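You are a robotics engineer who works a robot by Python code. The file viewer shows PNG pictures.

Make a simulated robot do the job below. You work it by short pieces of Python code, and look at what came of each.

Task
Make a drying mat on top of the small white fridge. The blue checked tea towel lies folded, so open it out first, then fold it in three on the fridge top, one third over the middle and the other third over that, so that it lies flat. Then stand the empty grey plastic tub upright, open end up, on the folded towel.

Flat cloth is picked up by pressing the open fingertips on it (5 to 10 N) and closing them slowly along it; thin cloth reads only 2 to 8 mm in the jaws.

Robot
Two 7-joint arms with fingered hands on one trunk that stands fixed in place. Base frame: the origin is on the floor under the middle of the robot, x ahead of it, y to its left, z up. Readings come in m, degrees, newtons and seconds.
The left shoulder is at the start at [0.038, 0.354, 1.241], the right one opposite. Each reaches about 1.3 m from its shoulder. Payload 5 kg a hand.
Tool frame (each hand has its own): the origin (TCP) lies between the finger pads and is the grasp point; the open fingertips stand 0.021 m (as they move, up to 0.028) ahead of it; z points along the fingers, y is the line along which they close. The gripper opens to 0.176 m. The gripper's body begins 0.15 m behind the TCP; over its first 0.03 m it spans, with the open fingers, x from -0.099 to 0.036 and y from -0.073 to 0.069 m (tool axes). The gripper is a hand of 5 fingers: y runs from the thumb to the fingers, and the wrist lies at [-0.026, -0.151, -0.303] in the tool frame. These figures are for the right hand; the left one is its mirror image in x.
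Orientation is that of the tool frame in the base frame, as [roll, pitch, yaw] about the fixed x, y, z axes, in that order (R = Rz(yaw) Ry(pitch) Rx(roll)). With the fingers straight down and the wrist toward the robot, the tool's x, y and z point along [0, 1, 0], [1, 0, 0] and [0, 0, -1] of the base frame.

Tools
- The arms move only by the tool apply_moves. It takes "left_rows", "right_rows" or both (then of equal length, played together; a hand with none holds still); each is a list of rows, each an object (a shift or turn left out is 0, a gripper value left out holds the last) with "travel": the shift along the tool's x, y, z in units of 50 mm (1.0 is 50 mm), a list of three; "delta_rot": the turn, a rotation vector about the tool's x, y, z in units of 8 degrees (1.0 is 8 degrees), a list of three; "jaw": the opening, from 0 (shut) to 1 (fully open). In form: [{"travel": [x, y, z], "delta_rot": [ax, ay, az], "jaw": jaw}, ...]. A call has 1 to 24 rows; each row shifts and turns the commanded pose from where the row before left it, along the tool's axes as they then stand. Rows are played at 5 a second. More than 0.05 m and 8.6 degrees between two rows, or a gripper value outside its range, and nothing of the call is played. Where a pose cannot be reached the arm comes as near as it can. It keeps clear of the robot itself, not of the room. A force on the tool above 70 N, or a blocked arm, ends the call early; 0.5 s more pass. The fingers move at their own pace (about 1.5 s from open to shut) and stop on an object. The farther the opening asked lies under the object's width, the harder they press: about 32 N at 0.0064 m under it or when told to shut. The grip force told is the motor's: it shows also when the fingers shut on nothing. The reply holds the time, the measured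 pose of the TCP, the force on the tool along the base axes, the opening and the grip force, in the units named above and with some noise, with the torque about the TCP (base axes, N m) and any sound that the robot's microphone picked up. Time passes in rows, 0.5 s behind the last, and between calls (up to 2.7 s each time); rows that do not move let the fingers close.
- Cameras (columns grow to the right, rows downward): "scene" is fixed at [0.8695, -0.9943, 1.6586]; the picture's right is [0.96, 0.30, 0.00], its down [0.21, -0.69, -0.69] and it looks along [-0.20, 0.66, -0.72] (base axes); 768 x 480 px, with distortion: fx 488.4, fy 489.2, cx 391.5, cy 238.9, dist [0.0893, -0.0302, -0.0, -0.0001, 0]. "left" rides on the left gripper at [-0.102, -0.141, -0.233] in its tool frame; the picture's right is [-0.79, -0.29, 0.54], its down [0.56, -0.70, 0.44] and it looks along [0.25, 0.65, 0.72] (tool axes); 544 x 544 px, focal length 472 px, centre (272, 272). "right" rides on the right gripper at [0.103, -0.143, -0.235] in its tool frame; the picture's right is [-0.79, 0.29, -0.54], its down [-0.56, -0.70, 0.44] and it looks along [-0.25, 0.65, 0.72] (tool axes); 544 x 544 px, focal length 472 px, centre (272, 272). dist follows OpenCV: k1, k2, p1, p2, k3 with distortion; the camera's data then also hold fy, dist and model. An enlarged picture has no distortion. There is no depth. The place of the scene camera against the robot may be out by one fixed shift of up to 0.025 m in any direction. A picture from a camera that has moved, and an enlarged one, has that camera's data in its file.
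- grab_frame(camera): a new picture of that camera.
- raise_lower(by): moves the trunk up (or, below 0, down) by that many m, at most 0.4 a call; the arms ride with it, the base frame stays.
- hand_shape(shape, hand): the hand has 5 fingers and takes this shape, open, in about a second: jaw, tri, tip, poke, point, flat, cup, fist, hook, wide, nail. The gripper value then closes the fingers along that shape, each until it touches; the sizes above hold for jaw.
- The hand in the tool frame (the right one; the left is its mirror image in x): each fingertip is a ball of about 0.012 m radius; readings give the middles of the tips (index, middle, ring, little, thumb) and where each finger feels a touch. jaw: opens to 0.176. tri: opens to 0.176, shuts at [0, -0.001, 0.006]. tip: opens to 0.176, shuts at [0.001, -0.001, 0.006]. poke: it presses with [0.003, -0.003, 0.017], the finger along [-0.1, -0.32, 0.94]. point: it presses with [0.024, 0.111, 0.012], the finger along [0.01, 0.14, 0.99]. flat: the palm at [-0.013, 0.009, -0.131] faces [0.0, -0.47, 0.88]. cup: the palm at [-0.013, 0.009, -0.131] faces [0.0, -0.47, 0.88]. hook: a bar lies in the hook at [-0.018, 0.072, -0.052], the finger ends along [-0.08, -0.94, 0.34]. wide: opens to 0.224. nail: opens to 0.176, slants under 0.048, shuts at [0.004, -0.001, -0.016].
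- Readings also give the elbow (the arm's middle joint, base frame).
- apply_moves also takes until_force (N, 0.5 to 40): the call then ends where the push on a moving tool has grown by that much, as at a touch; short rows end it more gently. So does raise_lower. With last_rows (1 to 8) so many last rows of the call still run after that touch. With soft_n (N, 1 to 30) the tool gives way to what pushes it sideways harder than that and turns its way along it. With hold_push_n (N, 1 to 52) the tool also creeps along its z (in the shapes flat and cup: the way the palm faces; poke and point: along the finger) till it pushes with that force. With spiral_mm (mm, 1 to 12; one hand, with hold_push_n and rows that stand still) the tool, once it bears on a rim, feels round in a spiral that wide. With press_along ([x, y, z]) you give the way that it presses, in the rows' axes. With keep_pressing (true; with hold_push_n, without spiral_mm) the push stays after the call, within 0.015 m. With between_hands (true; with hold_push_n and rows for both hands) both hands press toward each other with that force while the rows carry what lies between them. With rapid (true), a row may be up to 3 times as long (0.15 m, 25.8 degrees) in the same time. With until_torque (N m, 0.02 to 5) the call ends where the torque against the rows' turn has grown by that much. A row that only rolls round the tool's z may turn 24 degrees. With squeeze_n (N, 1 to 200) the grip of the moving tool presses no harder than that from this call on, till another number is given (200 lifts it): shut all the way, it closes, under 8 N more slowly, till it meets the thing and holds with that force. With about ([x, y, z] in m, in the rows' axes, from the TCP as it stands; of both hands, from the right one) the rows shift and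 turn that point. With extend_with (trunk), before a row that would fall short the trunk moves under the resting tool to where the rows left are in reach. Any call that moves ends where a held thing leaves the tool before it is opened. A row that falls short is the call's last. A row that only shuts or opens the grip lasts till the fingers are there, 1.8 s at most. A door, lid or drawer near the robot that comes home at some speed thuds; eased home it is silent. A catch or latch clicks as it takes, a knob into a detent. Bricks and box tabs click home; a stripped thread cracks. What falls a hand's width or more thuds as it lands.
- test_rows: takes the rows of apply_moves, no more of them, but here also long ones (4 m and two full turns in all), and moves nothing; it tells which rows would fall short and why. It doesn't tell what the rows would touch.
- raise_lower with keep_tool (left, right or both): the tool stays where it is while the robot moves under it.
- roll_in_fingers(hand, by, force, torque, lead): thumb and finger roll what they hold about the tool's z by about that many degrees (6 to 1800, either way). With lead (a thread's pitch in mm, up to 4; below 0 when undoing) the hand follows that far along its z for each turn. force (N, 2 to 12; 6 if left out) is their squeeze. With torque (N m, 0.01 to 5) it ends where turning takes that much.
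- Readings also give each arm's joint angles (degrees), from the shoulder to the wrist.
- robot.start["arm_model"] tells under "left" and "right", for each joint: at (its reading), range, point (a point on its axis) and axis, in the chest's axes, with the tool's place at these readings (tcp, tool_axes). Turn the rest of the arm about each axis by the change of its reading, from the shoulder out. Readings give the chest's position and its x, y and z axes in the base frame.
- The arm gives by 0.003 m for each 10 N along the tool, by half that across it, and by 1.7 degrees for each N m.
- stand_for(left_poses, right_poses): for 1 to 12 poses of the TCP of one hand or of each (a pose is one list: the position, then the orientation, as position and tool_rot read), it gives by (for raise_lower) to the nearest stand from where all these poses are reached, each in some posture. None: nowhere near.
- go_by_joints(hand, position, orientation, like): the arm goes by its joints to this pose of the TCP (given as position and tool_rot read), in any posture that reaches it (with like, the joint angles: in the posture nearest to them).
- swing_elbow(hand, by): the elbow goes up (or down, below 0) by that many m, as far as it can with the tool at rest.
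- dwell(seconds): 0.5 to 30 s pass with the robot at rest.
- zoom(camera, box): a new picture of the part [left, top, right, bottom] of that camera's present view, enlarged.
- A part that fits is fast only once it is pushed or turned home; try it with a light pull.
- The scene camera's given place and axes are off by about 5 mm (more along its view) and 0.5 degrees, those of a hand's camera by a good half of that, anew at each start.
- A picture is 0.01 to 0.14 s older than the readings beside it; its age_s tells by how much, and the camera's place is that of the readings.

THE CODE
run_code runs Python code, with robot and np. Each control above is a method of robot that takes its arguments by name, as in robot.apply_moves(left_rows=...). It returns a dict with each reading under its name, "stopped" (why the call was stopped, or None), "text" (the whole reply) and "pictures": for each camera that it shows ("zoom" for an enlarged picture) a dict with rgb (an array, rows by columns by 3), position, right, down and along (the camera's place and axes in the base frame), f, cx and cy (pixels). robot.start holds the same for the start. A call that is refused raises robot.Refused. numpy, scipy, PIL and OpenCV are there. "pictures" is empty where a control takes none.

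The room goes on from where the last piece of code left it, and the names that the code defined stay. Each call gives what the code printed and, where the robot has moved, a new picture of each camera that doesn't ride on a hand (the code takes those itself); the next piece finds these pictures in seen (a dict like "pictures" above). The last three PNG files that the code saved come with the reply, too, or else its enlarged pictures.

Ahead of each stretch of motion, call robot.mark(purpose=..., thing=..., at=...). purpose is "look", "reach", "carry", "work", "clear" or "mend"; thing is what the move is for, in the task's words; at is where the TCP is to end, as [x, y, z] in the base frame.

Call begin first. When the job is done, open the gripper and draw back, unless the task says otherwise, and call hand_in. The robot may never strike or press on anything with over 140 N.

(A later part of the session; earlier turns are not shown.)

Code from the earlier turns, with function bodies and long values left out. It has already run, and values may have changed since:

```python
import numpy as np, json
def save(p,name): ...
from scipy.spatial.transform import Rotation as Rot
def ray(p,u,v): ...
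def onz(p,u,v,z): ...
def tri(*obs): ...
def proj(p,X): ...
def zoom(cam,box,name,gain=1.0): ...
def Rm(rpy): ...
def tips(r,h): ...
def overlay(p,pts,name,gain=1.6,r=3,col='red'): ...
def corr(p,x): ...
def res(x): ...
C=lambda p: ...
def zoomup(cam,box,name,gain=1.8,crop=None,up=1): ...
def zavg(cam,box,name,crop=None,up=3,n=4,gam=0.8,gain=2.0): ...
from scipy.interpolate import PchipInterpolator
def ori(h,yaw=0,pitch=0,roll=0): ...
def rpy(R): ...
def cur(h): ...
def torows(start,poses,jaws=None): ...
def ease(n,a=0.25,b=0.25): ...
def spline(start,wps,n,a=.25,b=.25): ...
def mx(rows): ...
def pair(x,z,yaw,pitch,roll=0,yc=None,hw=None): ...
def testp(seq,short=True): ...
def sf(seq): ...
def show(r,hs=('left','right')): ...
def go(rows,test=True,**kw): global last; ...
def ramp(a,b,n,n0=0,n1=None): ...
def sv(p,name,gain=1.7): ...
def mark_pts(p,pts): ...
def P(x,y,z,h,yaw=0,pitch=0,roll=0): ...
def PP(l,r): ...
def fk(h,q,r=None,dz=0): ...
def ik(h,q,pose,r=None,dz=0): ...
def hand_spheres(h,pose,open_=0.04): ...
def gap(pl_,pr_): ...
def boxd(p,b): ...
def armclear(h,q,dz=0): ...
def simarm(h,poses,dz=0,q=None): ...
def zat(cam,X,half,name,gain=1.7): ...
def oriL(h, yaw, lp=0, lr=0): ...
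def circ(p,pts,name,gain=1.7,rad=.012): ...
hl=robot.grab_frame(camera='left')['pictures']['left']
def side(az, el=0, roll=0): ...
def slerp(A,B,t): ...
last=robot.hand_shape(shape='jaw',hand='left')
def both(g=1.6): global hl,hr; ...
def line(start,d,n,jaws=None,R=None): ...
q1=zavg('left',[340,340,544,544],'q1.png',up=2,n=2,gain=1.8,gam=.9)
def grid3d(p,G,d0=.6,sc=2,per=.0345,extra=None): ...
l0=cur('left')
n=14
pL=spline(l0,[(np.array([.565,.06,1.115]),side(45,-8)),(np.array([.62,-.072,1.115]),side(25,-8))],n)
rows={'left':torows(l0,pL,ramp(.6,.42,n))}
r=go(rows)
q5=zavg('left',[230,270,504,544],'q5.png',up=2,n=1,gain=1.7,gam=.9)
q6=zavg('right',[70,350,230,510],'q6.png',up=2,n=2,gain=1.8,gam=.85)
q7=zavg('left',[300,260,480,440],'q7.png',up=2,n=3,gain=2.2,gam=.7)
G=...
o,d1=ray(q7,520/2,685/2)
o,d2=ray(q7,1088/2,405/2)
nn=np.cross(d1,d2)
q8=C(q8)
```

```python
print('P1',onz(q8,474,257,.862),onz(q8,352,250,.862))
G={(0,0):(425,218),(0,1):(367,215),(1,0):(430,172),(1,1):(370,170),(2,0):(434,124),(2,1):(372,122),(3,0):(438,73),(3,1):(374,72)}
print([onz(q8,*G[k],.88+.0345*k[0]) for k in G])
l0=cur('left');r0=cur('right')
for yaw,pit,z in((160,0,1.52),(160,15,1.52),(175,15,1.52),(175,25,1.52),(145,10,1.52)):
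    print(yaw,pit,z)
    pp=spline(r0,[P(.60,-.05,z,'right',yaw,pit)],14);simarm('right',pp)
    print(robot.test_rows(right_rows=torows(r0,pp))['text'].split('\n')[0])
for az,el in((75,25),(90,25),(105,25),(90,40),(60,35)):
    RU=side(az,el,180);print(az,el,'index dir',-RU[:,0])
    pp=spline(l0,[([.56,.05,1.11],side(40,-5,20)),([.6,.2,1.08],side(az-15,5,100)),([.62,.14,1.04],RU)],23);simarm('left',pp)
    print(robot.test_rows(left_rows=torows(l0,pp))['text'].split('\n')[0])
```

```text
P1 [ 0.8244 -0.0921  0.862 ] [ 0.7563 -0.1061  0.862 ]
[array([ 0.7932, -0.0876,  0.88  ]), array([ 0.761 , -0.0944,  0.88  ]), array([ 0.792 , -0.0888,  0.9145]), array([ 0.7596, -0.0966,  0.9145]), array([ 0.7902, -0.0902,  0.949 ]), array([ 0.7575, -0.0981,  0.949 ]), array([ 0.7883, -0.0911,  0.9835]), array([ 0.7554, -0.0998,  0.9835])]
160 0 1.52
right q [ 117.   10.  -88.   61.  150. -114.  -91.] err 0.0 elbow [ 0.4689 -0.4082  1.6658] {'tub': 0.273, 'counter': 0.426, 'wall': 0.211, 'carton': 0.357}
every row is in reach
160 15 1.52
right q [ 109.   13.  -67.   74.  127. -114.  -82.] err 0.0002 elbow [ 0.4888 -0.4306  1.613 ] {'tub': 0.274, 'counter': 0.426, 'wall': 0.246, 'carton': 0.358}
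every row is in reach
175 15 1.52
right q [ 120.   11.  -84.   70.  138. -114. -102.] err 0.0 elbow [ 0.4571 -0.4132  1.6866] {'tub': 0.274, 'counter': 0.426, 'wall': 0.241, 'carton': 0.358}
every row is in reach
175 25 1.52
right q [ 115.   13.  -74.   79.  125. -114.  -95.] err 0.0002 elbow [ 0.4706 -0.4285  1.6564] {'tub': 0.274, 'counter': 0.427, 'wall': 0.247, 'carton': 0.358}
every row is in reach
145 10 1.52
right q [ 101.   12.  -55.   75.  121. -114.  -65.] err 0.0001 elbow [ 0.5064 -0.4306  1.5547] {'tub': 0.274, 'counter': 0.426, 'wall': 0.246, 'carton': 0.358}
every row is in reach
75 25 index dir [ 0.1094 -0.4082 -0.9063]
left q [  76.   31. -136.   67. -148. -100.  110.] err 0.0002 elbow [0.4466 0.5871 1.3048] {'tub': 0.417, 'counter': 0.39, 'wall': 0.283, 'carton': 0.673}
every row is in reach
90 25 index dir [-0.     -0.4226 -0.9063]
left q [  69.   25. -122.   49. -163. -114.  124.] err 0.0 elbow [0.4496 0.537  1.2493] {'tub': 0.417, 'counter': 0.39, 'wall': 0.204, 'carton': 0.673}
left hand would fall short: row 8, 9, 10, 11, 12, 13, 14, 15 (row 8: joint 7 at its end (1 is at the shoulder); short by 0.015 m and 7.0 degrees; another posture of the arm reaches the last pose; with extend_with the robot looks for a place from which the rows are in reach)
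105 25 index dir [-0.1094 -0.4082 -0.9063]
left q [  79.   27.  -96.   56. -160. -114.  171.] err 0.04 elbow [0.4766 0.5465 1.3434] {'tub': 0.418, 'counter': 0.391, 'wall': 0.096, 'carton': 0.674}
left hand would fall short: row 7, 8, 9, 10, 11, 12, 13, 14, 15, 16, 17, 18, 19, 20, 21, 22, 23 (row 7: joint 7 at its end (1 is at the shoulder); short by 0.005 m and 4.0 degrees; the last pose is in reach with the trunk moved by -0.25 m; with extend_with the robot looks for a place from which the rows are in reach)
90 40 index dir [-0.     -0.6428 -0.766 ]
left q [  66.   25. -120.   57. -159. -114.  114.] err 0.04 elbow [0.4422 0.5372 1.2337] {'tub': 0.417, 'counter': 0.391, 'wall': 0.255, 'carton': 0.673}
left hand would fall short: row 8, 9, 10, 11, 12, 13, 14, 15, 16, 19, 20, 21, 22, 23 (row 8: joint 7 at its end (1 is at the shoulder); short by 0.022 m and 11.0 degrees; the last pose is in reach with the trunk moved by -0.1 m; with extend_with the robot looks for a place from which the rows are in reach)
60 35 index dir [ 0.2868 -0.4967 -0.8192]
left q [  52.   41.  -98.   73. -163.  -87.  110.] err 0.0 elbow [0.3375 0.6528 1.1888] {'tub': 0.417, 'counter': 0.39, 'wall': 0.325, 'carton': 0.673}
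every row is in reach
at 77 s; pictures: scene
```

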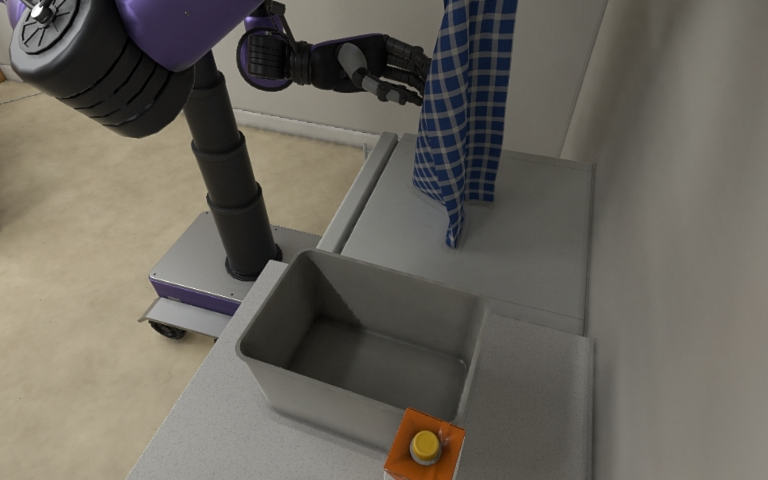

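```python
def chain(start,wps,n,a=.2,b=.2):
    # like spline, but with piecewise turns (for large rotations)
    Pp=[start[0]]+[np.array(w[0],float) for w in wps];Rs=[start[1]]+[w[1] for w in wps];d=[0]
    for i in range(1,len(Pp)): d.append(d[-1]+max(np.linalg.norm(Pp[i]-Pp[i-1]),0.3*Rot.from_matrix(Rs[i]@Rs[i-1].T).magnitude(),1e-5))
    d=np.array(d)/d[-1];fp=PchipInterpolator(d,np.array(Pp))
    from scipy.spatial.transform import Slerp
    sl=Slerp(d,Rot.from_matrix(np.array(Rs)))
    return [(fp(t),sl(t).as_matrix()) for t in np.clip(ease(n,a,b),0,1)]
l0=cur('left');r0=cur('right');n=20
pL=chain(l0,[([.56,.0,1.115],side(27,-5,18)),([.53,.14,1.09],side(38,5,75)),([.53,.20,1.06],side(48,15,125))],n,.12,.12)
pR=chain(r0,[P(.63,-.09,1.565,'right',168,18)],n,.3,.3)
pL2=chain(pL[-1],[([.56,.115,1.02],side(62,28,180)),([.61,.02,1.075],side(62,28,180))],3)
print(min(gap(a,b) for a,b in zip(pL,pR)));simarm('left',pL+pL2);simarm('right',pR)
rows={'left':torows(l0,pL),'right':torows(r0,pR)};print(mx(rows['left']),mx(rows['right']))
t=robot.test_rows(left_rows=rows['left']+torows(pL[-1],pL2),right_rows=rows['right']+[{}]*3)['text'];print(t)
if t.startswith('every'):
    robot.mark(purpose='work',thing='bring a free corner of the tea towel to the left hand',at=[.63,-.09,1.565])
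    r=go(rows,test=False);show(r);print(r['left_joint angles'],r['right_joint angles'])
    both()
```

```text
0.25703414281821335
left q [  59.   38. -103.   84. -160.  -70.  112.] err 0.0 elbow [0.3755 0.6348 1.2199] {'tub': 0.412, 'counter': 0.386, 'wall': 0.341, 'carton': 0.67}
right q [ 123.   14.  -86.   67.  138. -114. -102.] err 0.0001 elbow [ 0.438  -0.4397  1.7105] {'tub': 0.274, 'counter': 0.426, 'wall': 0.242, 'carton': 0.358}
(np.float64(0.75), np.float64(0.91)) (np.float64(0.27), np.float64(0.77))
every row is in reach
left fingertips at the last pose, as now bent (base frame): [[0.572, -0.013, 1.069], [0.565, -0.001, 1.095], [0.555, 0.016, 1.117], [0.538, 0.042, 1.13], [0.657, 0.039, 1.077]]
right fingertips at the last pose, as now bent (base frame): [[0.614, -0.098, 1.552], [0.625, -0.07, 1.559], [0.63, -0.042, 1.566], [0.626, -0.015, 1.587], [0.636, -0.096, 1.566]]
t 81.2 stopped None
left [0.5316, 0.2007, 1.0589] [71.7, -33.9, 52.4] F [0.8, 0.7, 0.0] w 0.0741 gf 0.0 elb [0.1929, 0.744, 1.1761]
right [0.6316, -0.0919, 1.5664] [-162.5, 3.5, -101.6] F [0.1, -0.2, -1.7] w 0.0052 gf 29.6 elb [0.437, -0.4483, 1.7084]
[32.9, 55.0, -85.5, 95.9, -149.6, -82.3, 147.8] [122.6, 15.2, -82.5, 70.1, 136.6, -114.2, -97.9]
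at 82 s; pictures: scene, hr.png, hl.png
```

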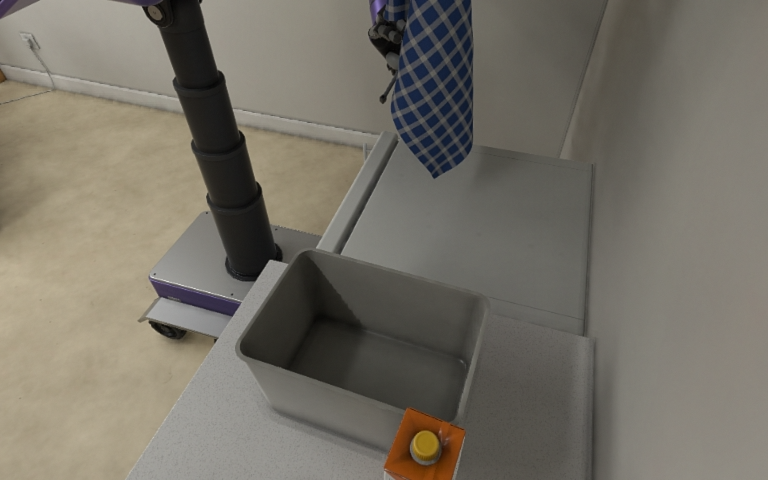

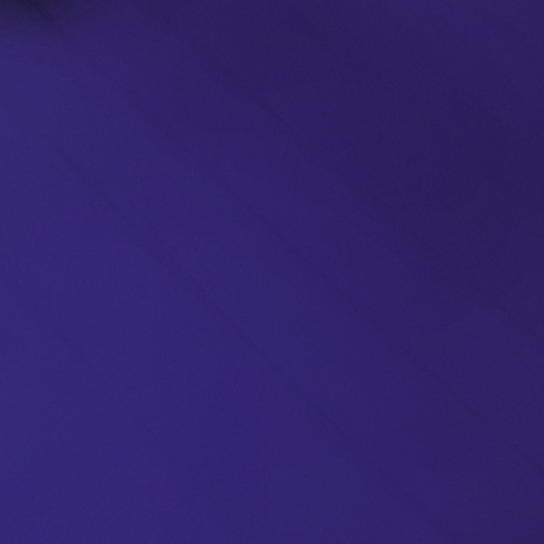

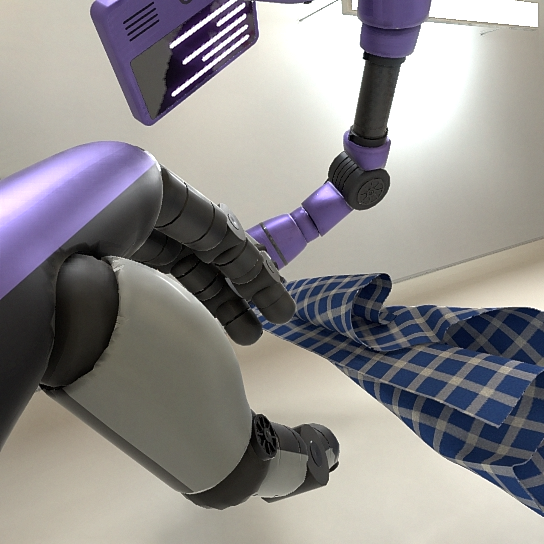

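```python
s1=zavg('left',[364,300,544,480],'s1.png',up=2,n=1,gain=1.5,gam=.9)
s2=C(zavg('scene',[300,0,588,180],'s2.png',up=1,n=1,gain=2.0,gam=.9))
print(hl['position'],hl['right'],hl['down'],hl['along'])
```

```text
[0.4098 0.3333 0.8331] [ 0.1074 -0.8425 -0.5279] [ 0.9695  0.2063 -0.1319] [ 0.2201 -0.4977  0.839 ]
at 83 s; pictures: s1.png, s2.png
```

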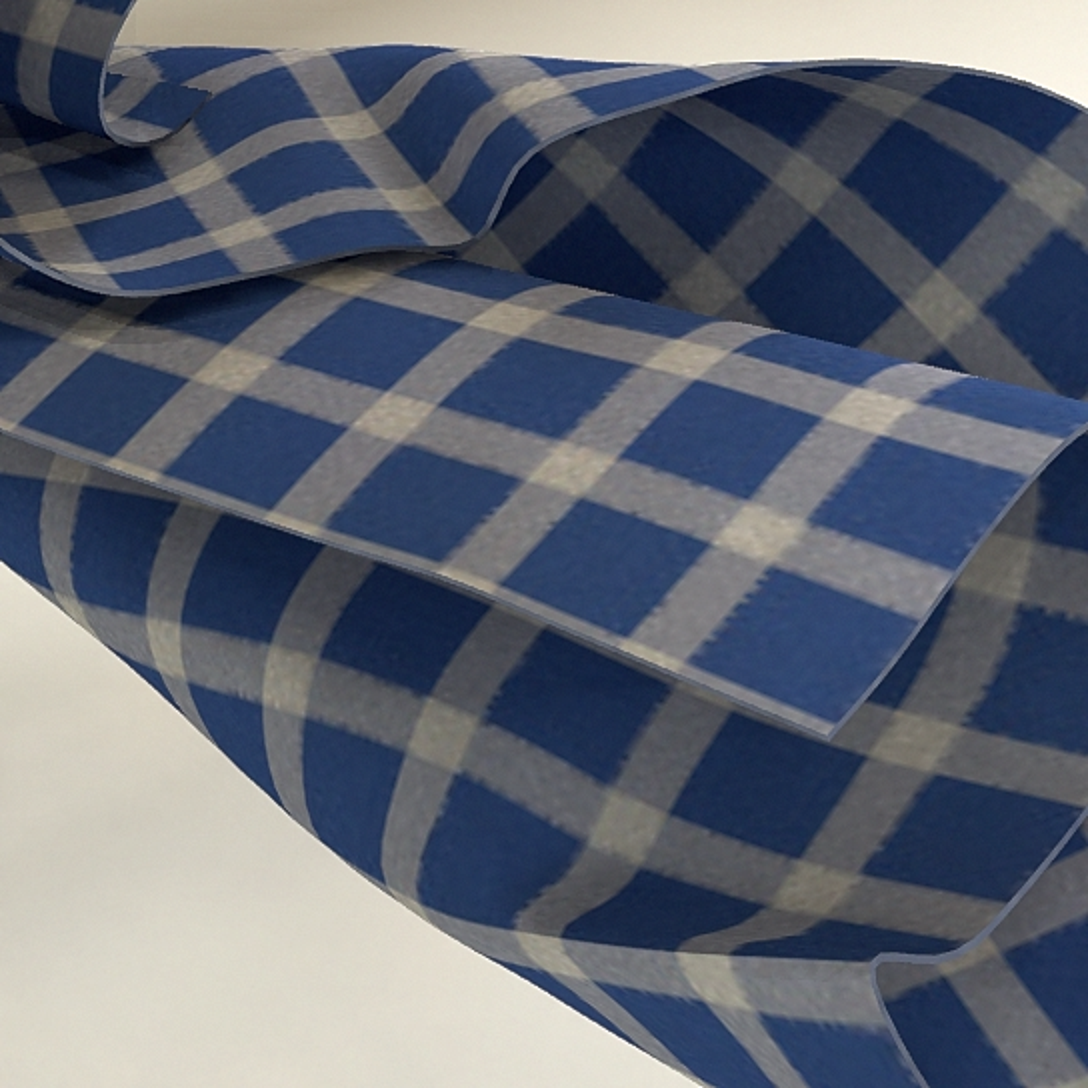

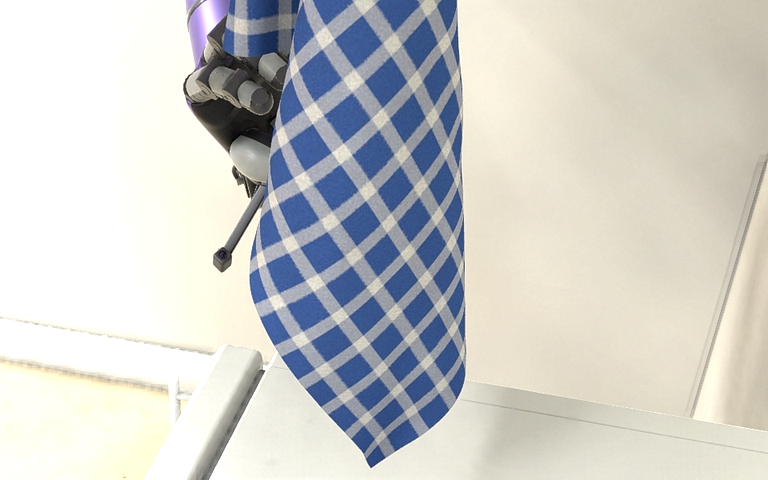

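```python
G={(0,0):(760,537),(0,1):(868,412),(1,0):(567,467),(1,1):(685,358),(2,0):(397,413),(2,1):(510,318),(3,0):(230,372),(3,1):(345,277),(0,-1):(650,652),(1,-1):(452,582),(2,-1):(285,522),(3,-1):(130,470)}
X=grid3d(s1,G,.42)
for k,v in X.items(): print(k,v)
G2={(0,0):(915,742),(0,1):(815,888),(1,1):(628,828),(2,1):(440,740),(3,1):(287,683),(4,1):(165,645),(1,2):(710,985),(2,2):(540,950),(0,-1):(995,565)}
X2=grid3d(s1,G2,.46)
for k,v in X2.items(): print(k,v)
# same corner in the scene camera? lowest corner:
for z in(.87,.9,.93): print(z,onz(s2,370,467,z))
```

```text
[np.float64(4.7), np.float64(4.7), np.float64(27.0), np.float64(27.0), np.float64(27.0), np.float64(27.0), np.float64(27.0), np.float64(27.0)]
(0, 0) [ 0.6426 -0.0482  1.09  ]
(0, 1) [ 0.6322 -0.0803  1.0919]
(1, 0) [ 0.6415 -0.0459  1.1243]
(1, 1) [ 0.6331 -0.0804  1.1259]
(2, 0) [ 0.6421 -0.044   1.1583]
(2, 1) [ 0.635  -0.0777  1.1604]
(3, 0) [ 0.6436 -0.0391  1.1934]
(3, 1) [ 0.6353 -0.0733  1.1951]
(0, -1) [ 0.6486 -0.0151  1.0863]
(1, -1) [ 0.649  -0.0121  1.1208]
(2, -1) [ 0.6502 -0.0105  1.1546]
(3, -1) [ 0.6512 -0.0076  1.1887]
[np.float64(20.2), np.float64(20.2), np.float64(21.2), np.float64(21.2), np.float64(85.0), np.float64(91.4), np.float64(115.3), np.float64(126.2)]
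(0, 0) [ 0.6461 -0.0165  1.0448]
(0, 1) [0.6507 0.0179 1.0377]
(1, 1) [0.6594 0.0127 1.0702]
(2, 1) [0.662  0.0101 1.1057]
(3, 1) [0.6677 0.007  1.1395]
(4, 1) [0.6761 0.0021 1.1724]
(1, 2) [0.6875 0.0017 1.0649]
(2, 2) [ 0.6989 -0.0002  1.0962]
(0, -1) [ 0.6137 -0.0153  1.033 ]
0.87 [ 0.6772 -0.0484  0.87  ]
0.9 [ 0.6844 -0.085   0.9   ]
0.93 [ 0.6915 -0.1215  0.93  ]
at 83 s; pictures: none, as the robot has not moved
```

```python
l0=cur('left')
RU=side(76,26,180);GP=np.array([.642,-.046,1.095])
pre=GP+np.array([0,.095,-.025])
n=12
pL=chain(l0,[(pre,RU)],n)
simarm('left',pL+[(GP,RU)]);print(min(gap(a,cur('right')) for a in pL))
print([np.round(p+R@[-.108,-.156,-.249],3).tolist() for p,R in pL[::3]+[(GP,RU)]])
rows={'left':torows(l0,pL,ramp(.42,.36,n))};print(mx(rows['left']))
t=robot.test_rows(left_rows=rows['left']+torows(pL[-1],[(GP,RU)]))['text'];print(t)
if t.startswith('every'):
    robot.mark(purpose='reach',thing='hanging corner of the tea towel',at=[float(v) for v in GP])
    r=go(rows,test=False);show(r);print(r['left_joint angles']);print(tips(last,'left'))
    hl=robot.grab_frame(camera='left')['pictures']['left'];sv(hl,'hl.png',1.4)
    s3=zavg('left',[240,240,544,544],'s3.png',up=2,n=1,gain=1.5,gam=.9)
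```

```text
left q [  67.   25. -109.   68. -161.  -83.  124.] err 0.0 elbow [0.4491 0.5351 1.2466] {'tub': 0.458, 'counter': 0.416, 'wall': 0.255, 'carton': 0.71}
0.4136245203043568
[[0.413, 0.342, 0.81], [0.508, 0.322, 0.803], [0.618, 0.297, 0.816], [0.723, 0.267, 0.851], [0.751, 0.163, 0.889]]
(np.float64(0.39), np.float64(0.68))
every row is in reach
left fingertips at the last pose, as now bent (base frame): [[0.596, -0.069, 1.09], [0.592, -0.057, 1.116], [0.586, -0.039, 1.139], [0.576, -0.01, 1.153], [0.691, -0.039, 1.098]]
t 86.1 stopped None
left [0.6418, 0.0488, 1.0708] [0.0, -64.0, 103.7] F [-0.2, -0.7, -0.5] w 0.0631 gf 0.1 elb [0.4372, 0.5789, 1.2765]
right [0.6311, -0.0919, 1.5666] [-162.4, 3.5, -101.6] F [0.7, 0.7, 0.0] w 0.0052 gf 30.3 elb [0.437, -0.4483, 1.7084]
[70.7, 30.5, -117.7, 69.4, -157.9, -90.0, 118.7]
[[0.6014 0.028  1.0653]
 [0.5987 0.0407 1.0911]
 [0.5932 0.0587 1.1135]
 [0.5817 0.0877 1.1289]
 [0.6868 0.0556 1.0731]]
at 87 s; pictures: scene, hl.png, s3.png
```

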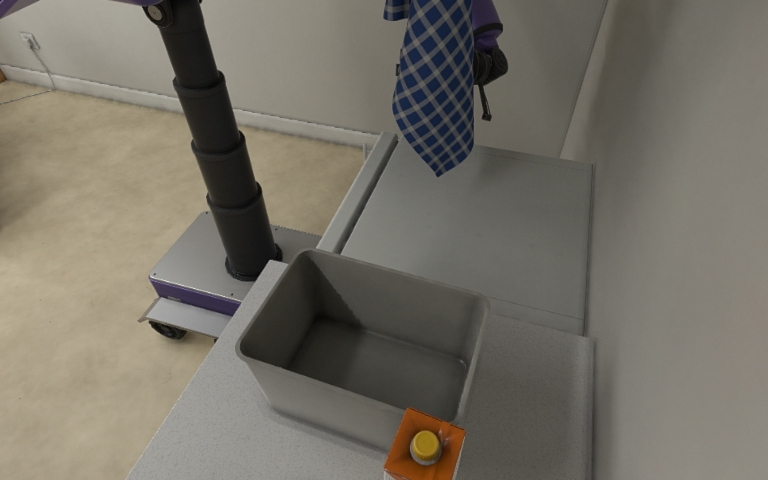

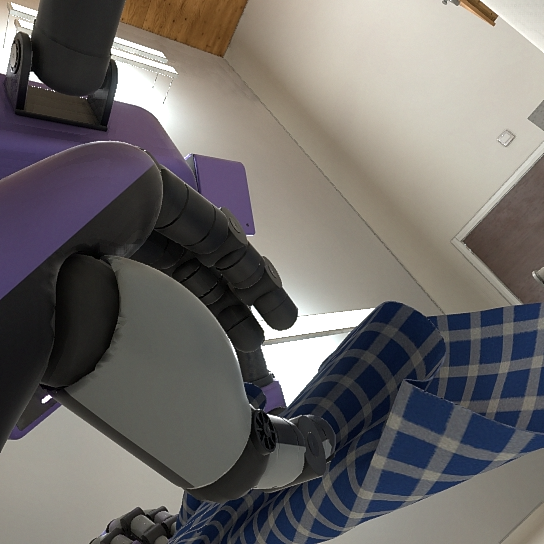

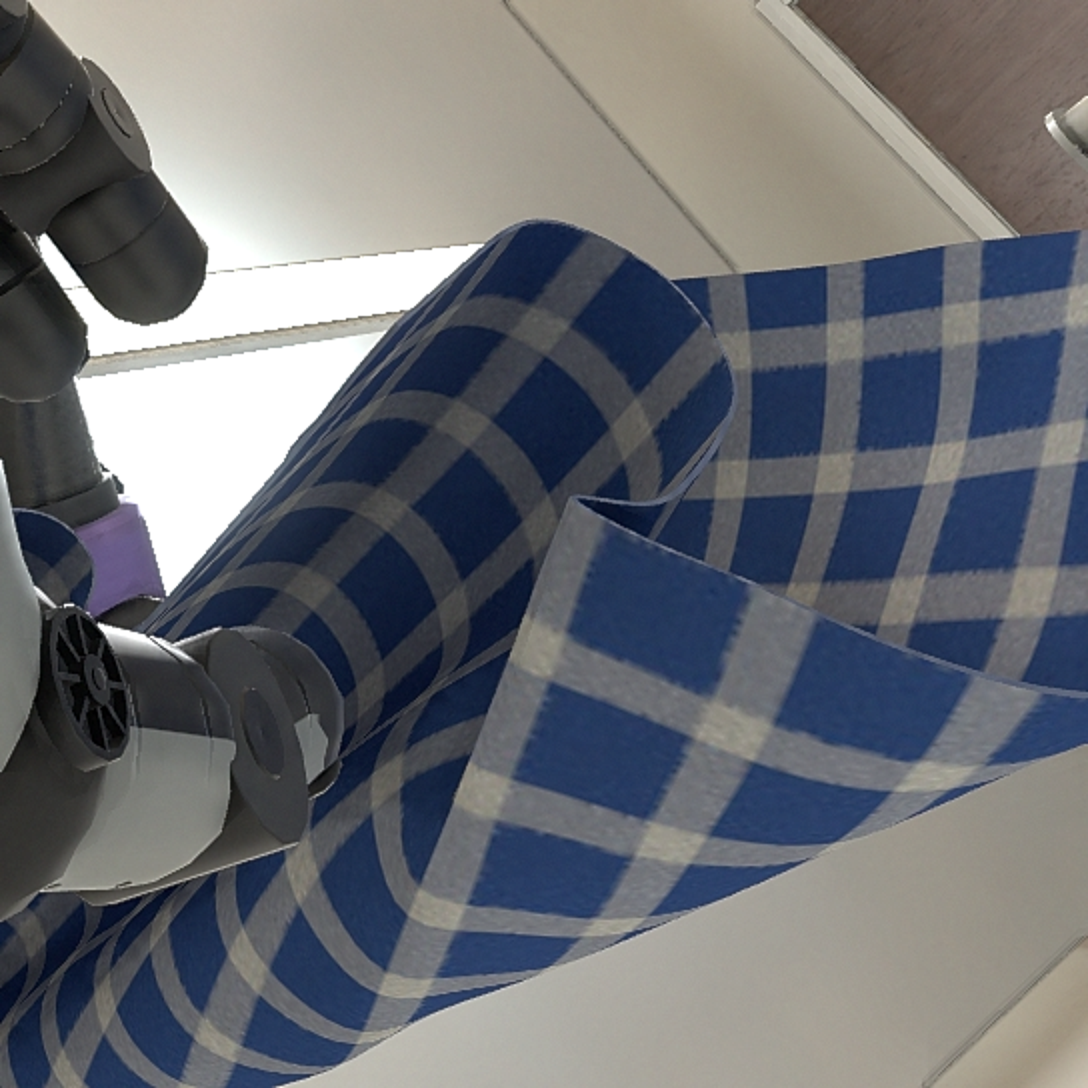

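```python
for a,b in [((875,960),(575,497)),((710,985),(535,650)),((540,950),(482,790)),((915,742),(540,328)),((815,888),(640,425)),((628,828),(540,520)),((440,740),(450,610)),((915,742),(640,425)),((995,565),(540,328)),((995,565),(465,312))]:
    print(a,b,tri((s1,a[0]/2,a[1]/2),(s3,b[0]/2,b[1]/2)))
print({k:np.round(proj(s3,v)*2).tolist() for k,v in X.items()})
G={(0,0):(540,328),(0,1):(640,425),(1,0):(458,422),(1,1):(545,518),(2,0):(383,510),(2,1):(452,607),(3,0):(305,588),(3,1):(370,680),(0,-1):(460,312),(1,-1):(385,405),(2,-1):(312,497)}
for k,v in grid3d(s3,G,.39).items(): print(k,v,np.round(proj(s1,v)*2))
```

```text
(875, 960) (575, 497) (array([ 0.6777, -0.0095,  1.0437]), [0.0022, 0.0022])
(710, 985) (535, 650) (array([ 0.6929, -0.0063,  1.0675]), [0.0025, 0.0025])
(540, 950) (482, 790) (array([ 0.7046, -0.0093,  1.0989]), [0.0035, 0.0035])
(915, 742) (540, 328) (array([ 0.6475, -0.0217,  1.0407]), [0.0062, 0.0062])
(815, 888) (640, 425) (array([ 0.672 , -0.0163,  1.0429]), [0.0143, 0.0143])
(628, 828) (540, 520) (array([ 0.6732, -0.0129,  1.0704]), [0.0151, 0.0151])
(440, 740) (450, 610) (array([ 0.6732, -0.0144,  1.1037]), [0.0173, 0.0173])
(915, 742) (640, 425) (array([ 0.6653, -0.0488,  1.0548]), [0.0082, 0.0082])
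(995, 565) (540, 328) (array([ 0.6369, -0.0554,  1.0548]), [0.001, 0.001])
(995, 565) (465, 312) (array([ 0.6295, -0.04  ,  1.0515]), [0.0038, 0.0038])
{(0, 0): [432.0, 459.0], (0, 1): [488.0, 405.0], (1, 0): [335.0, 546.0], (1, 1): [406.0, 493.0], (2, 0): [251.0, 631.0], (2, 1): [325.0, 580.0], (3, 0): [165.0, 717.0], (3, 1): [241.0, 658.0], (0, -1): [357.0, 499.0], (1, -1): [256.0, 599.0], (2, -1): [172.0, 689.0], (3, -1): [91.0, 773.0]}
[np.float64(7.6), np.float64(7.6), np.float64(7.6), np.float64(32.7), np.float64(32.7), np.float64(117.5), np.float64(117.5), np.float64(117.5)]
(0, 0) [ 0.606  -0.1454  1.1074] [1002.  139.]
(0, 1) [ 0.6406 -0.1521  1.1053] [1032.  311.]
(1, 0) [ 0.6104 -0.1381  1.1419] [800. 131.]
(1, 1) [ 0.6449 -0.139   1.1376] [824. 306.]
(2, 0) [ 0.615  -0.1315  1.1757] [621. 123.]
(2, 1) [ 0.6485 -0.127   1.1707] [631. 295.]
(3, 0) [ 0.6174 -0.1237  1.2094] [454. 109.]
(3, 1) [ 0.6496 -0.1204  1.2039] [470. 266.]
(0, -1) [ 0.6002 -0.1105  1.1023] [916. 167.]
(1, -1) [ 0.6044 -0.1057  1.135 ] [726. 154.]
(2, -1) [ 0.6095 -0.0995  1.1679] [549. 148.]
at 87 s; pictures: none, as the robot has not moved
```

```python
s4=zavg('left',[320,290,440,410],'s4.png',up=2,n=3,gain=2.2,gam=.7)
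for a,b in [((760,537),(460,312)),((868,412),(540,328)),((567,467),(385,405)),((685,358),(458,422)),((397,413),(312,497)),((510,318),(383,510)),((832,738),(505,232))]:
    print(a,b,tri((s1,a[0]/2,a[1]/2),(s3,b[0]/2,b[1]/2)))
s5=C(zavg('scene',[360,20,520,120],'s5.png',up=1,n=1,gain=2.0,gam=.9))
```

```text
(760, 537) (460, 312) (array([ 0.6288, -0.0314,  1.065 ]), [0.0113, 0.0113])
(868, 412) (540, 328) (array([ 0.6277, -0.0765,  1.0778]), [0.0099, 0.0099])
(567, 467) (385, 405) (array([ 0.6292, -0.0334,  1.0978]), [0.0134, 0.0134])
(685, 358) (458, 422) (array([ 0.6288, -0.078 ,  1.112 ]), [0.01, 0.01])
(397, 413) (312, 497) (array([ 0.6306, -0.0345,  1.1312]), [0.0144, 0.0144])
(510, 318) (383, 510) (array([ 0.6309, -0.0772,  1.1461]), [0.0109, 0.0109])
(832, 738) (505, 232) (array([ 0.6361, -0.0009,  1.0309]), [0.0138, 0.0138])
at 87 s; pictures: s4.png, s5.png
```

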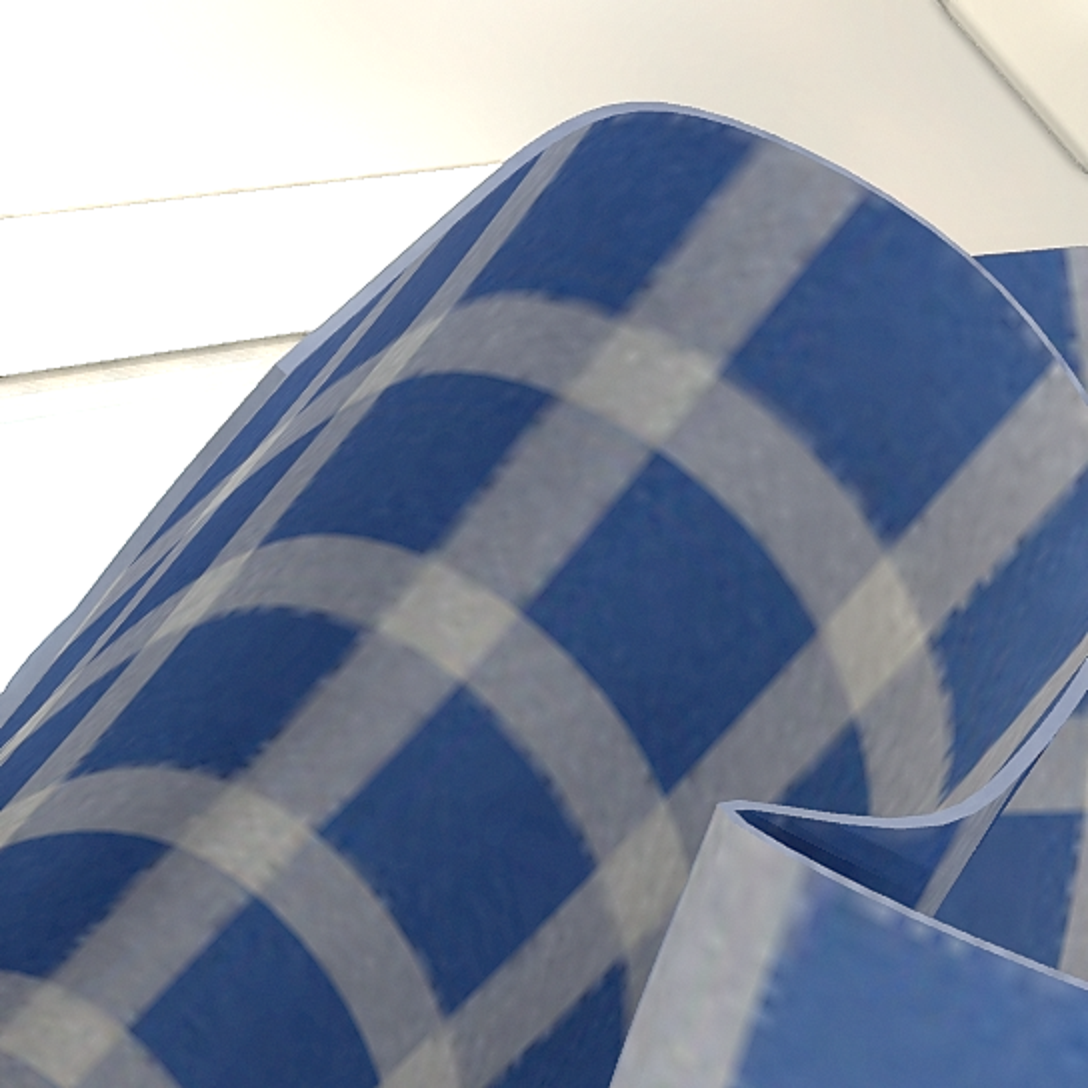

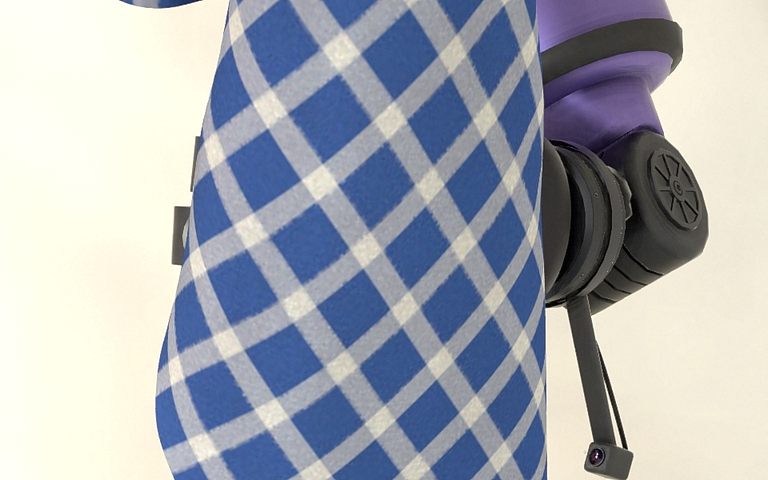

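```python
for a,b in [((832,738),(282,368)),((760,537),(235,480)),((868,412),(390,365)),((685,358),(200,595)),((567,467),(45,720)),((995,565),(1010,740)),((875,960),(725,805))]:
    print(a,b,tri((s1,a[0]/2,a[1]/2),(s4,b[0]/2,b[1]/2)))
```

```text
(832, 738) (282, 368) (array([0.6376, 0.0022, 1.0438]), [0.0014, 0.0014])
(760, 537) (235, 480) (array([ 0.6288, -0.0265,  1.0737]), [0.0014, 0.0014])
(868, 412) (390, 365) (array([ 0.6194, -0.0574,  1.0758]), [0.0015, 0.0015])
(685, 358) (200, 595) (array([ 0.6205, -0.0583,  1.108 ]), [0.0018, 0.0018])
(567, 467) (45, 720) (array([ 0.6296, -0.0285,  1.1074]), [0.0027, 0.0027])
(995, 565) (1010, 740) (array([ 0.6658, -0.1063,  1.081 ]), [0.0036, 0.0036])
(875, 960) (725, 805) (array([ 0.6775, -0.0092,  1.0437]), [0.002, 0.002])
at 87 s; pictures: none, as the robot has not moved
```

```python
l0=cur('left')
GP=np.array([.628,-.031,1.081])
pL=chain(l0,[([.633,.02,1.074],RU),(GP,RU)],7)
r=go({'left':torows(l0,pL,[.3,.27,.27,.27,.27,.27,.27])});show(r,['left']);print(tips(last,'left'))
s3=zavg('left',[200,260,440,500],'s3.png',up=1,n=1,gain=1.8,gam=.8)
```

```text
t 88.4 stopped None
left [0.6288, -0.0304, 1.0808] [0.3, -64.0, 103.5] F [0.3, -0.1, -0.5] w 0.046 gf 0.0 elb [0.4573, 0.5418, 1.2875]
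[[ 0.5957 -0.0494  1.0743]
 [ 0.5926 -0.036   1.1002]
 [ 0.5879 -0.0187  1.1244]
 [ 0.5767  0.0104  1.1387]
 [ 0.6654 -0.0254  1.0835]]
at 89 s; pictures: scene, s3.png
```

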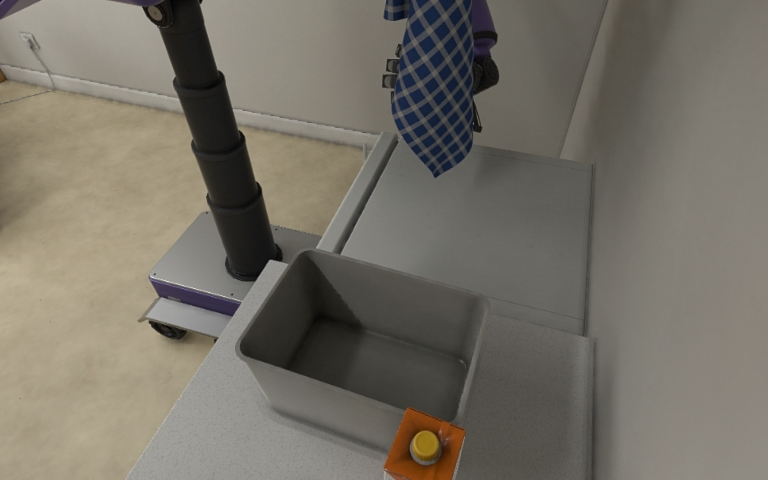

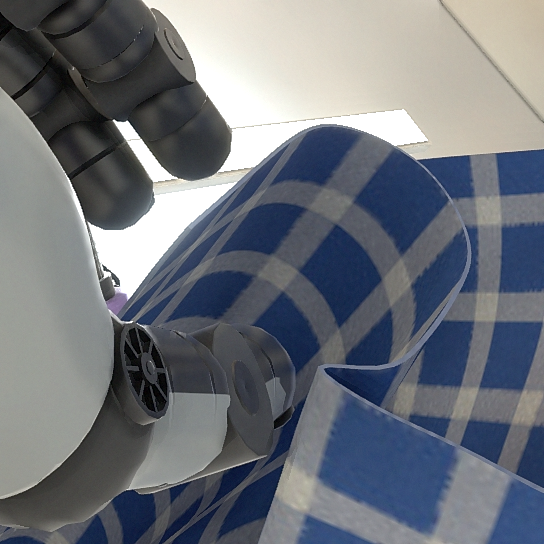

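```python
robot.mark(purpose='work',thing='grip the corner of the tea towel',at=[.628,-.033,1.082])
r=go({'left':[{'travel':[0,0,.04],'jaw':.12},{'jaw':0}]},squeeze_n=30);show(r,['left']);print(r['left_fingertips'])
s3=zavg('left',[200,260,440,500],'s3.png',up=1,n=1,gain=1.8,gam=.8)
```

```text
t 90.5 stopped None
left [0.6285, -0.0331, 1.0808] [0.4, -64.0, 103.7] F [-0.2, 0.3, -0.9] w 0.0 gf 0.1 elb [0.4605, 0.5442, 1.2829]
[[-0.0108, 0.0098, 0.0078], [0.019, 0.013, 0.0067], [0.0471, 0.0131, 0.0006], [0.0751, 0.0136, -0.021], [-0.0001, -0.0158, 0.0061]]
at 91 s; pictures: scene, s3.png
```

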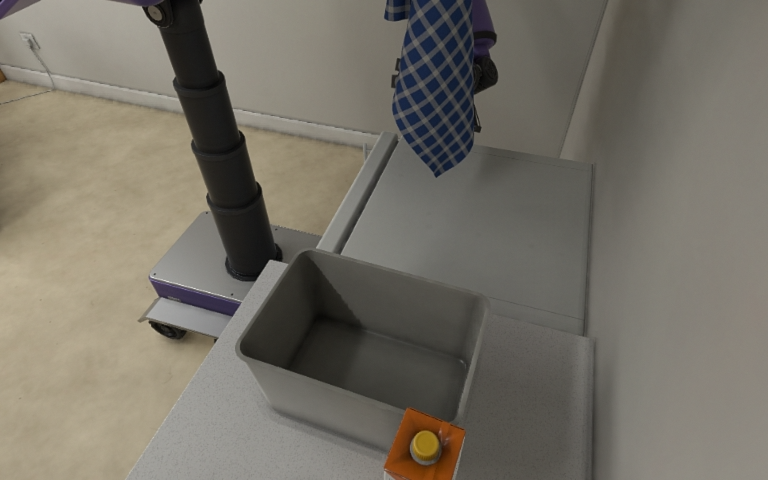

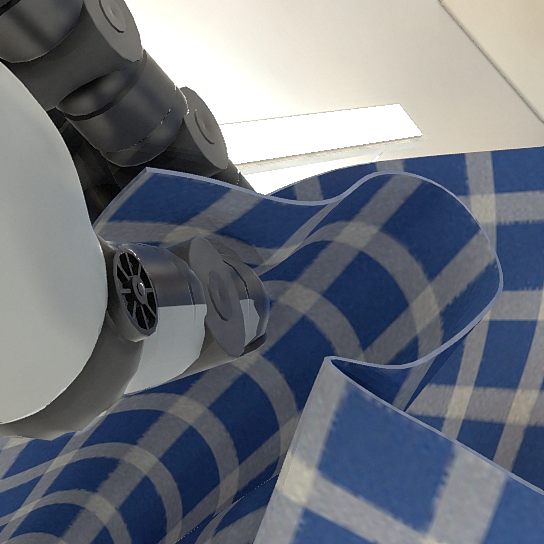

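```python
r=go({'left':[{'jaw':0}]*3});show(r,['left']);print(r['left_fingertips']);print([l for l in r['text'].split('\n') if 'touch' in l or 'feel' in l]);print(r['text'])
```

```text
t 94.5 stopped None
left [0.6284, -0.0331, 1.0809] [0.2, -64.0, 104.0] F [0.7, 0.6, 0.4] w 0.0 gf 30.7 elb [0.4585, 0.5413, 1.2843]
[[-0.0116, 0.0068, 0.0082], [0.0203, 0.0058, 0.0061], [0.0486, 0.005, 0.0002], [0.0741, 0.0097, -0.0211], [0.0022, -0.0127, 0.0056]]
[]
clock: 94.5
left_position: [0.6284, -0.0331, 1.0809]
left_tool_rot: [0.2, -64.0, 104.0]
left_contact_force: [0.7, 0.6, 0.4]
left_mean force: [0.03, 0.32, 0.12]
left_ft_torque: [0.0, 0.01, -0.02]
left_grip_width: 0.0
left_gripper_force: 30.7
left_shape: jaw
left_fingertips: [[-0.0116, 0.0068, 0.0082], [0.0203, 0.0058, 0.0061], [0.0486, 0.005, 0.0002], [0.0741, 0.0097, -0.0211], [0.0022, -0.0127, 0.0056]]
left_joint angles: [72.7, 25.7, -120.0, 73.2, -153.2, -83.2, 115.5]
left_elbow: [0.4585, 0.5413, 1.2843]
right_position: [0.6311, -0.0904, 1.5656]
right_tool_rot: [-162.4, 3.5, -101.6]
right_contact_force: [0.5, -0.6, -0.5]
right_mean force: [0.33, -0.25, -1.14]
right_ft_torque: [-0.02, 0.01, 0.02]
right_grip_width: 0.0052
right_gripper_force: 30.2
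right_shape: jaw
right_fingertips: [[0.0108, 0.0188, 0.0078], [-0.0193, 0.0112, 0.0052], [-0.0483, 0.0099, -0.0001], [-0.0751, 0.0126, -0.0208], [0.0034, -0.0062, 0.0018]]
right_joint angles: [122.6, 15.2, -82.4, 70.1, 136.7, -114.2, -97.7]
right_elbow: [0.437, -0.4483, 1.7084]
left joints allow a turn about the tool's z of: [290.0, -70.0]
trunk travel left (down, up): [-0.6, 0.201]
chest position: [0.0237, -0.0007, 1.4427]
chest axes: [[0.9997, 0.0, -0.0234], [0.0, 1.0, 0.0], [0.0234, 0.0, 0.9997]]
stops so far: 1, the hardest at 119 N
at 95 s; pictures: scene
```

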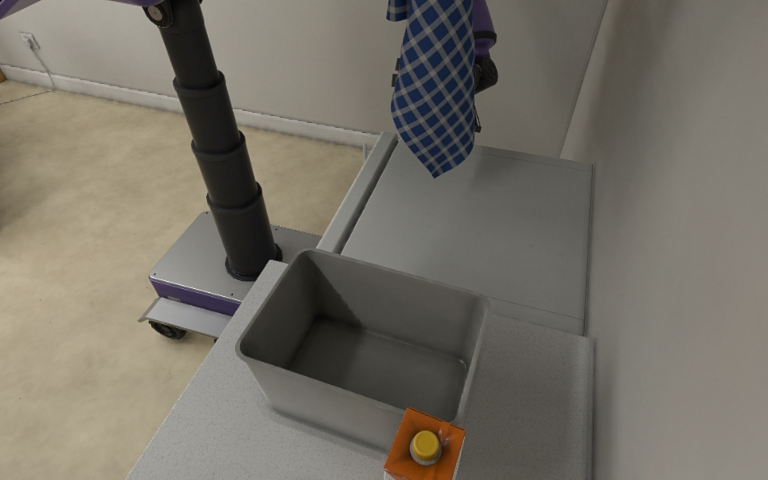

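```python
def oriH(h,yaw,pitch=0,inw=0):
    # yaw, then fingers leaned forward by pitch and toward the index side by inw (hand's own axes)
    s=1 if h=='right' else -1
    return ori(h,yaw)@Rot.from_euler('x',-pitch,degrees=True).as_matrix()@Rot.from_euler('y',s*inw,degrees=True).as_matrix()
print(oriH('left',0,0,20)[:,2],oriH('right',0,0,20)[:,2])
l0=cur('left');r0=cur('right');n=24
RH=oriH('left',30,10,20)
pL=chain(l0,[([.655,.02,1.13],side(66,12,135)),([.69,.03,1.25],side(55,-40,75))],n,.15,.15)
pR=chain(r0,[P(.67,-.19,1.47,'right',135,12),P(.70,-.29,1.24,'right',60,0)],n,.15,.2)
print([round(gap(a,b),2) for a,b in zip(pL,pR)]);print([round(float(np.linalg.norm(a[0]-b[0])),2) for a,b in zip(pL,pR)])
print([np.round(p+R@[-.108,-.156,-.249],3).tolist() for p,R in pL[::3]])
pL2=chain(pL[-1],[([.70,-.02,1.47],RH)],10)
simarm('left',pL+pL2);simarm('right',pR)
rows={'left':torows(l0,pL),'right':torows(r0,pR)};print(mx(rows['left']),mx(rows['right']))
print(robot.test_rows(left_rows=rows['left'],right_rows=rows['right'])['text'])
print(robot.test_rows(left_rows=torows(l0,pL[1::2]+pL2),right_rows=torows(r0,pR[1::2]+[pR[-1]]*10))['text'])
```

```text
[ 0.     -0.342  -0.9397] [ 0.      0.342  -0.9397]
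[np.float64(0.39), np.float64(0.38), np.float64(0.36), np.float64(0.35), np.float64(0.33), np.float64(0.31), np.float64(0.3), np.float64(0.29), np.float64(0.28), np.float64(0.26), np.float64(0.25), np.float64(0.25), np.float64(0.24), np.float64(0.24), np.float64(0.23), np.float64(0.23), np.float64(0.22), np.float64(0.22), np.float64(0.22), np.float64(0.22), np.float64(0.22), np.float64(0.22), np.float64(0.22), np.float64(0.22)]
[0.49, 0.48, 0.47, 0.45, 0.44, 0.43, 0.42, 0.4, 0.39, 0.38, 0.37, 0.36, 0.35, 0.34, 0.33, 0.33, 0.33, 0.32, 0.32, 0.32, 0.32, 0.32, 0.32, 0.32]
[[0.734, 0.177, 0.874], [0.699, 0.194, 0.866], [0.643, 0.214, 0.875], [0.578, 0.223, 0.912], [0.506, 0.225, 0.982], [0.451, 0.215, 1.076], [0.42, 0.196, 1.187], [0.415, 0.173, 1.293]]
left q [ 141.   28. -123.  104.  121.  -29.   41.] err 0.0 elbow [0.328  0.5609 1.7829] {'tub': 0.472, 'counter': 0.424, 'wall': 0.242, 'carton': 0.727}
right q [ 115.   56. -109.  106.  112.  -51.  -16.] err 0.0001 elbow [ 0.3106 -0.7501  1.5564] {'tub': 0.247, 'counter': 0.341, 'wall': 0.238, 'carton': 0.421}
(np.float64(0.23), np.float64(0.77)) (np.float64(0.49), np.float64(0.69))
every row is in reach
left fingertips at the last pose, as now bent (base frame): [[0.689, 0.013, 1.253], [0.709, 0.037, 1.247], [0.727, 0.06, 1.244], [0.737, 0.09, 1.256], [0.686, 0.031, 1.237]]
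right fingertips at the last pose, as now bent (base frame): [[0.7, -0.268, 1.232], [0.722, -0.289, 1.235], [0.747, -0.304, 1.24], [0.772, -0.315, 1.261], [0.695, -0.293, 1.238]]
every row is in reach
left fingertips at the last pose, as now bent (base frame): [[0.699, -0.037, 1.468], [0.715, -0.01, 1.459], [0.729, 0.014, 1.454], [0.747, 0.04, 1.467], [0.69, -0.015, 1.462]]
right fingertips at the last pose, as now bent (base frame): [[0.7, -0.269, 1.232], [0.722, -0.29, 1.235], [0.747, -0.305, 1.24], [0.772, -0.316, 1.261], [0.695, -0.293, 1.238]]
at 95 s; pictures: scene
```

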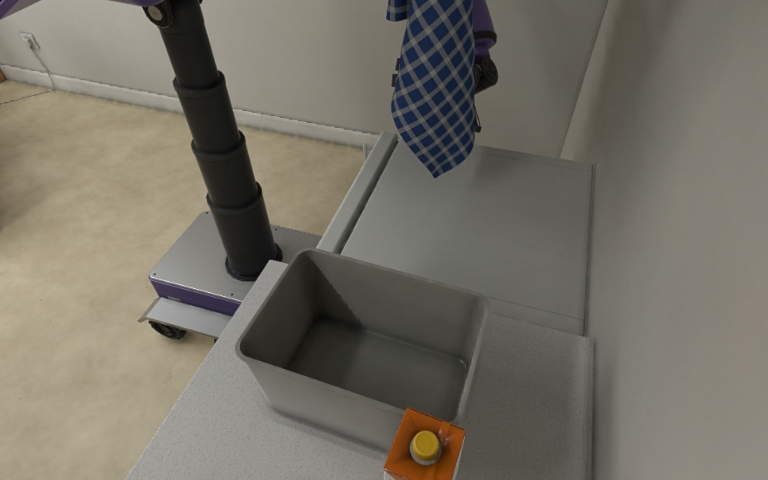

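```python
robot.mark(purpose='work',thing='open out the tea towel',at=[.69,.03,1.25])
r=go(rows,test=False);show(r);print(r['left_joint angles'],r['right_joint angles'])
both()
n5=zoomup('scene',[260,0,644,240],'n5.png',2.0)
```

```text
t 100.1 stopped None
left [0.6908, 0.0276, 1.2513] [131.3, 11.5, 44.5] F [0.0, 1.5, -0.3] w 0.0 gf 30.5 elb [0.3693, 0.7098, 1.5075]
right [0.701, -0.289, 1.2399] [179.8, 0.0, 150.5] F [1.0, -0.5, -0.1] w 0.0052 gf 29.7 elb [0.2998, -0.7622, 1.5438]
[104.5, 48.8, -120.9, 130.9, -29.4, -37.9, 131.6] [112.6, 58.1, -105.1, 108.8, 109.8, -53.1, -14.0]
at 102 s; pictures: scene, hr.png, hl.png, n5.png
```

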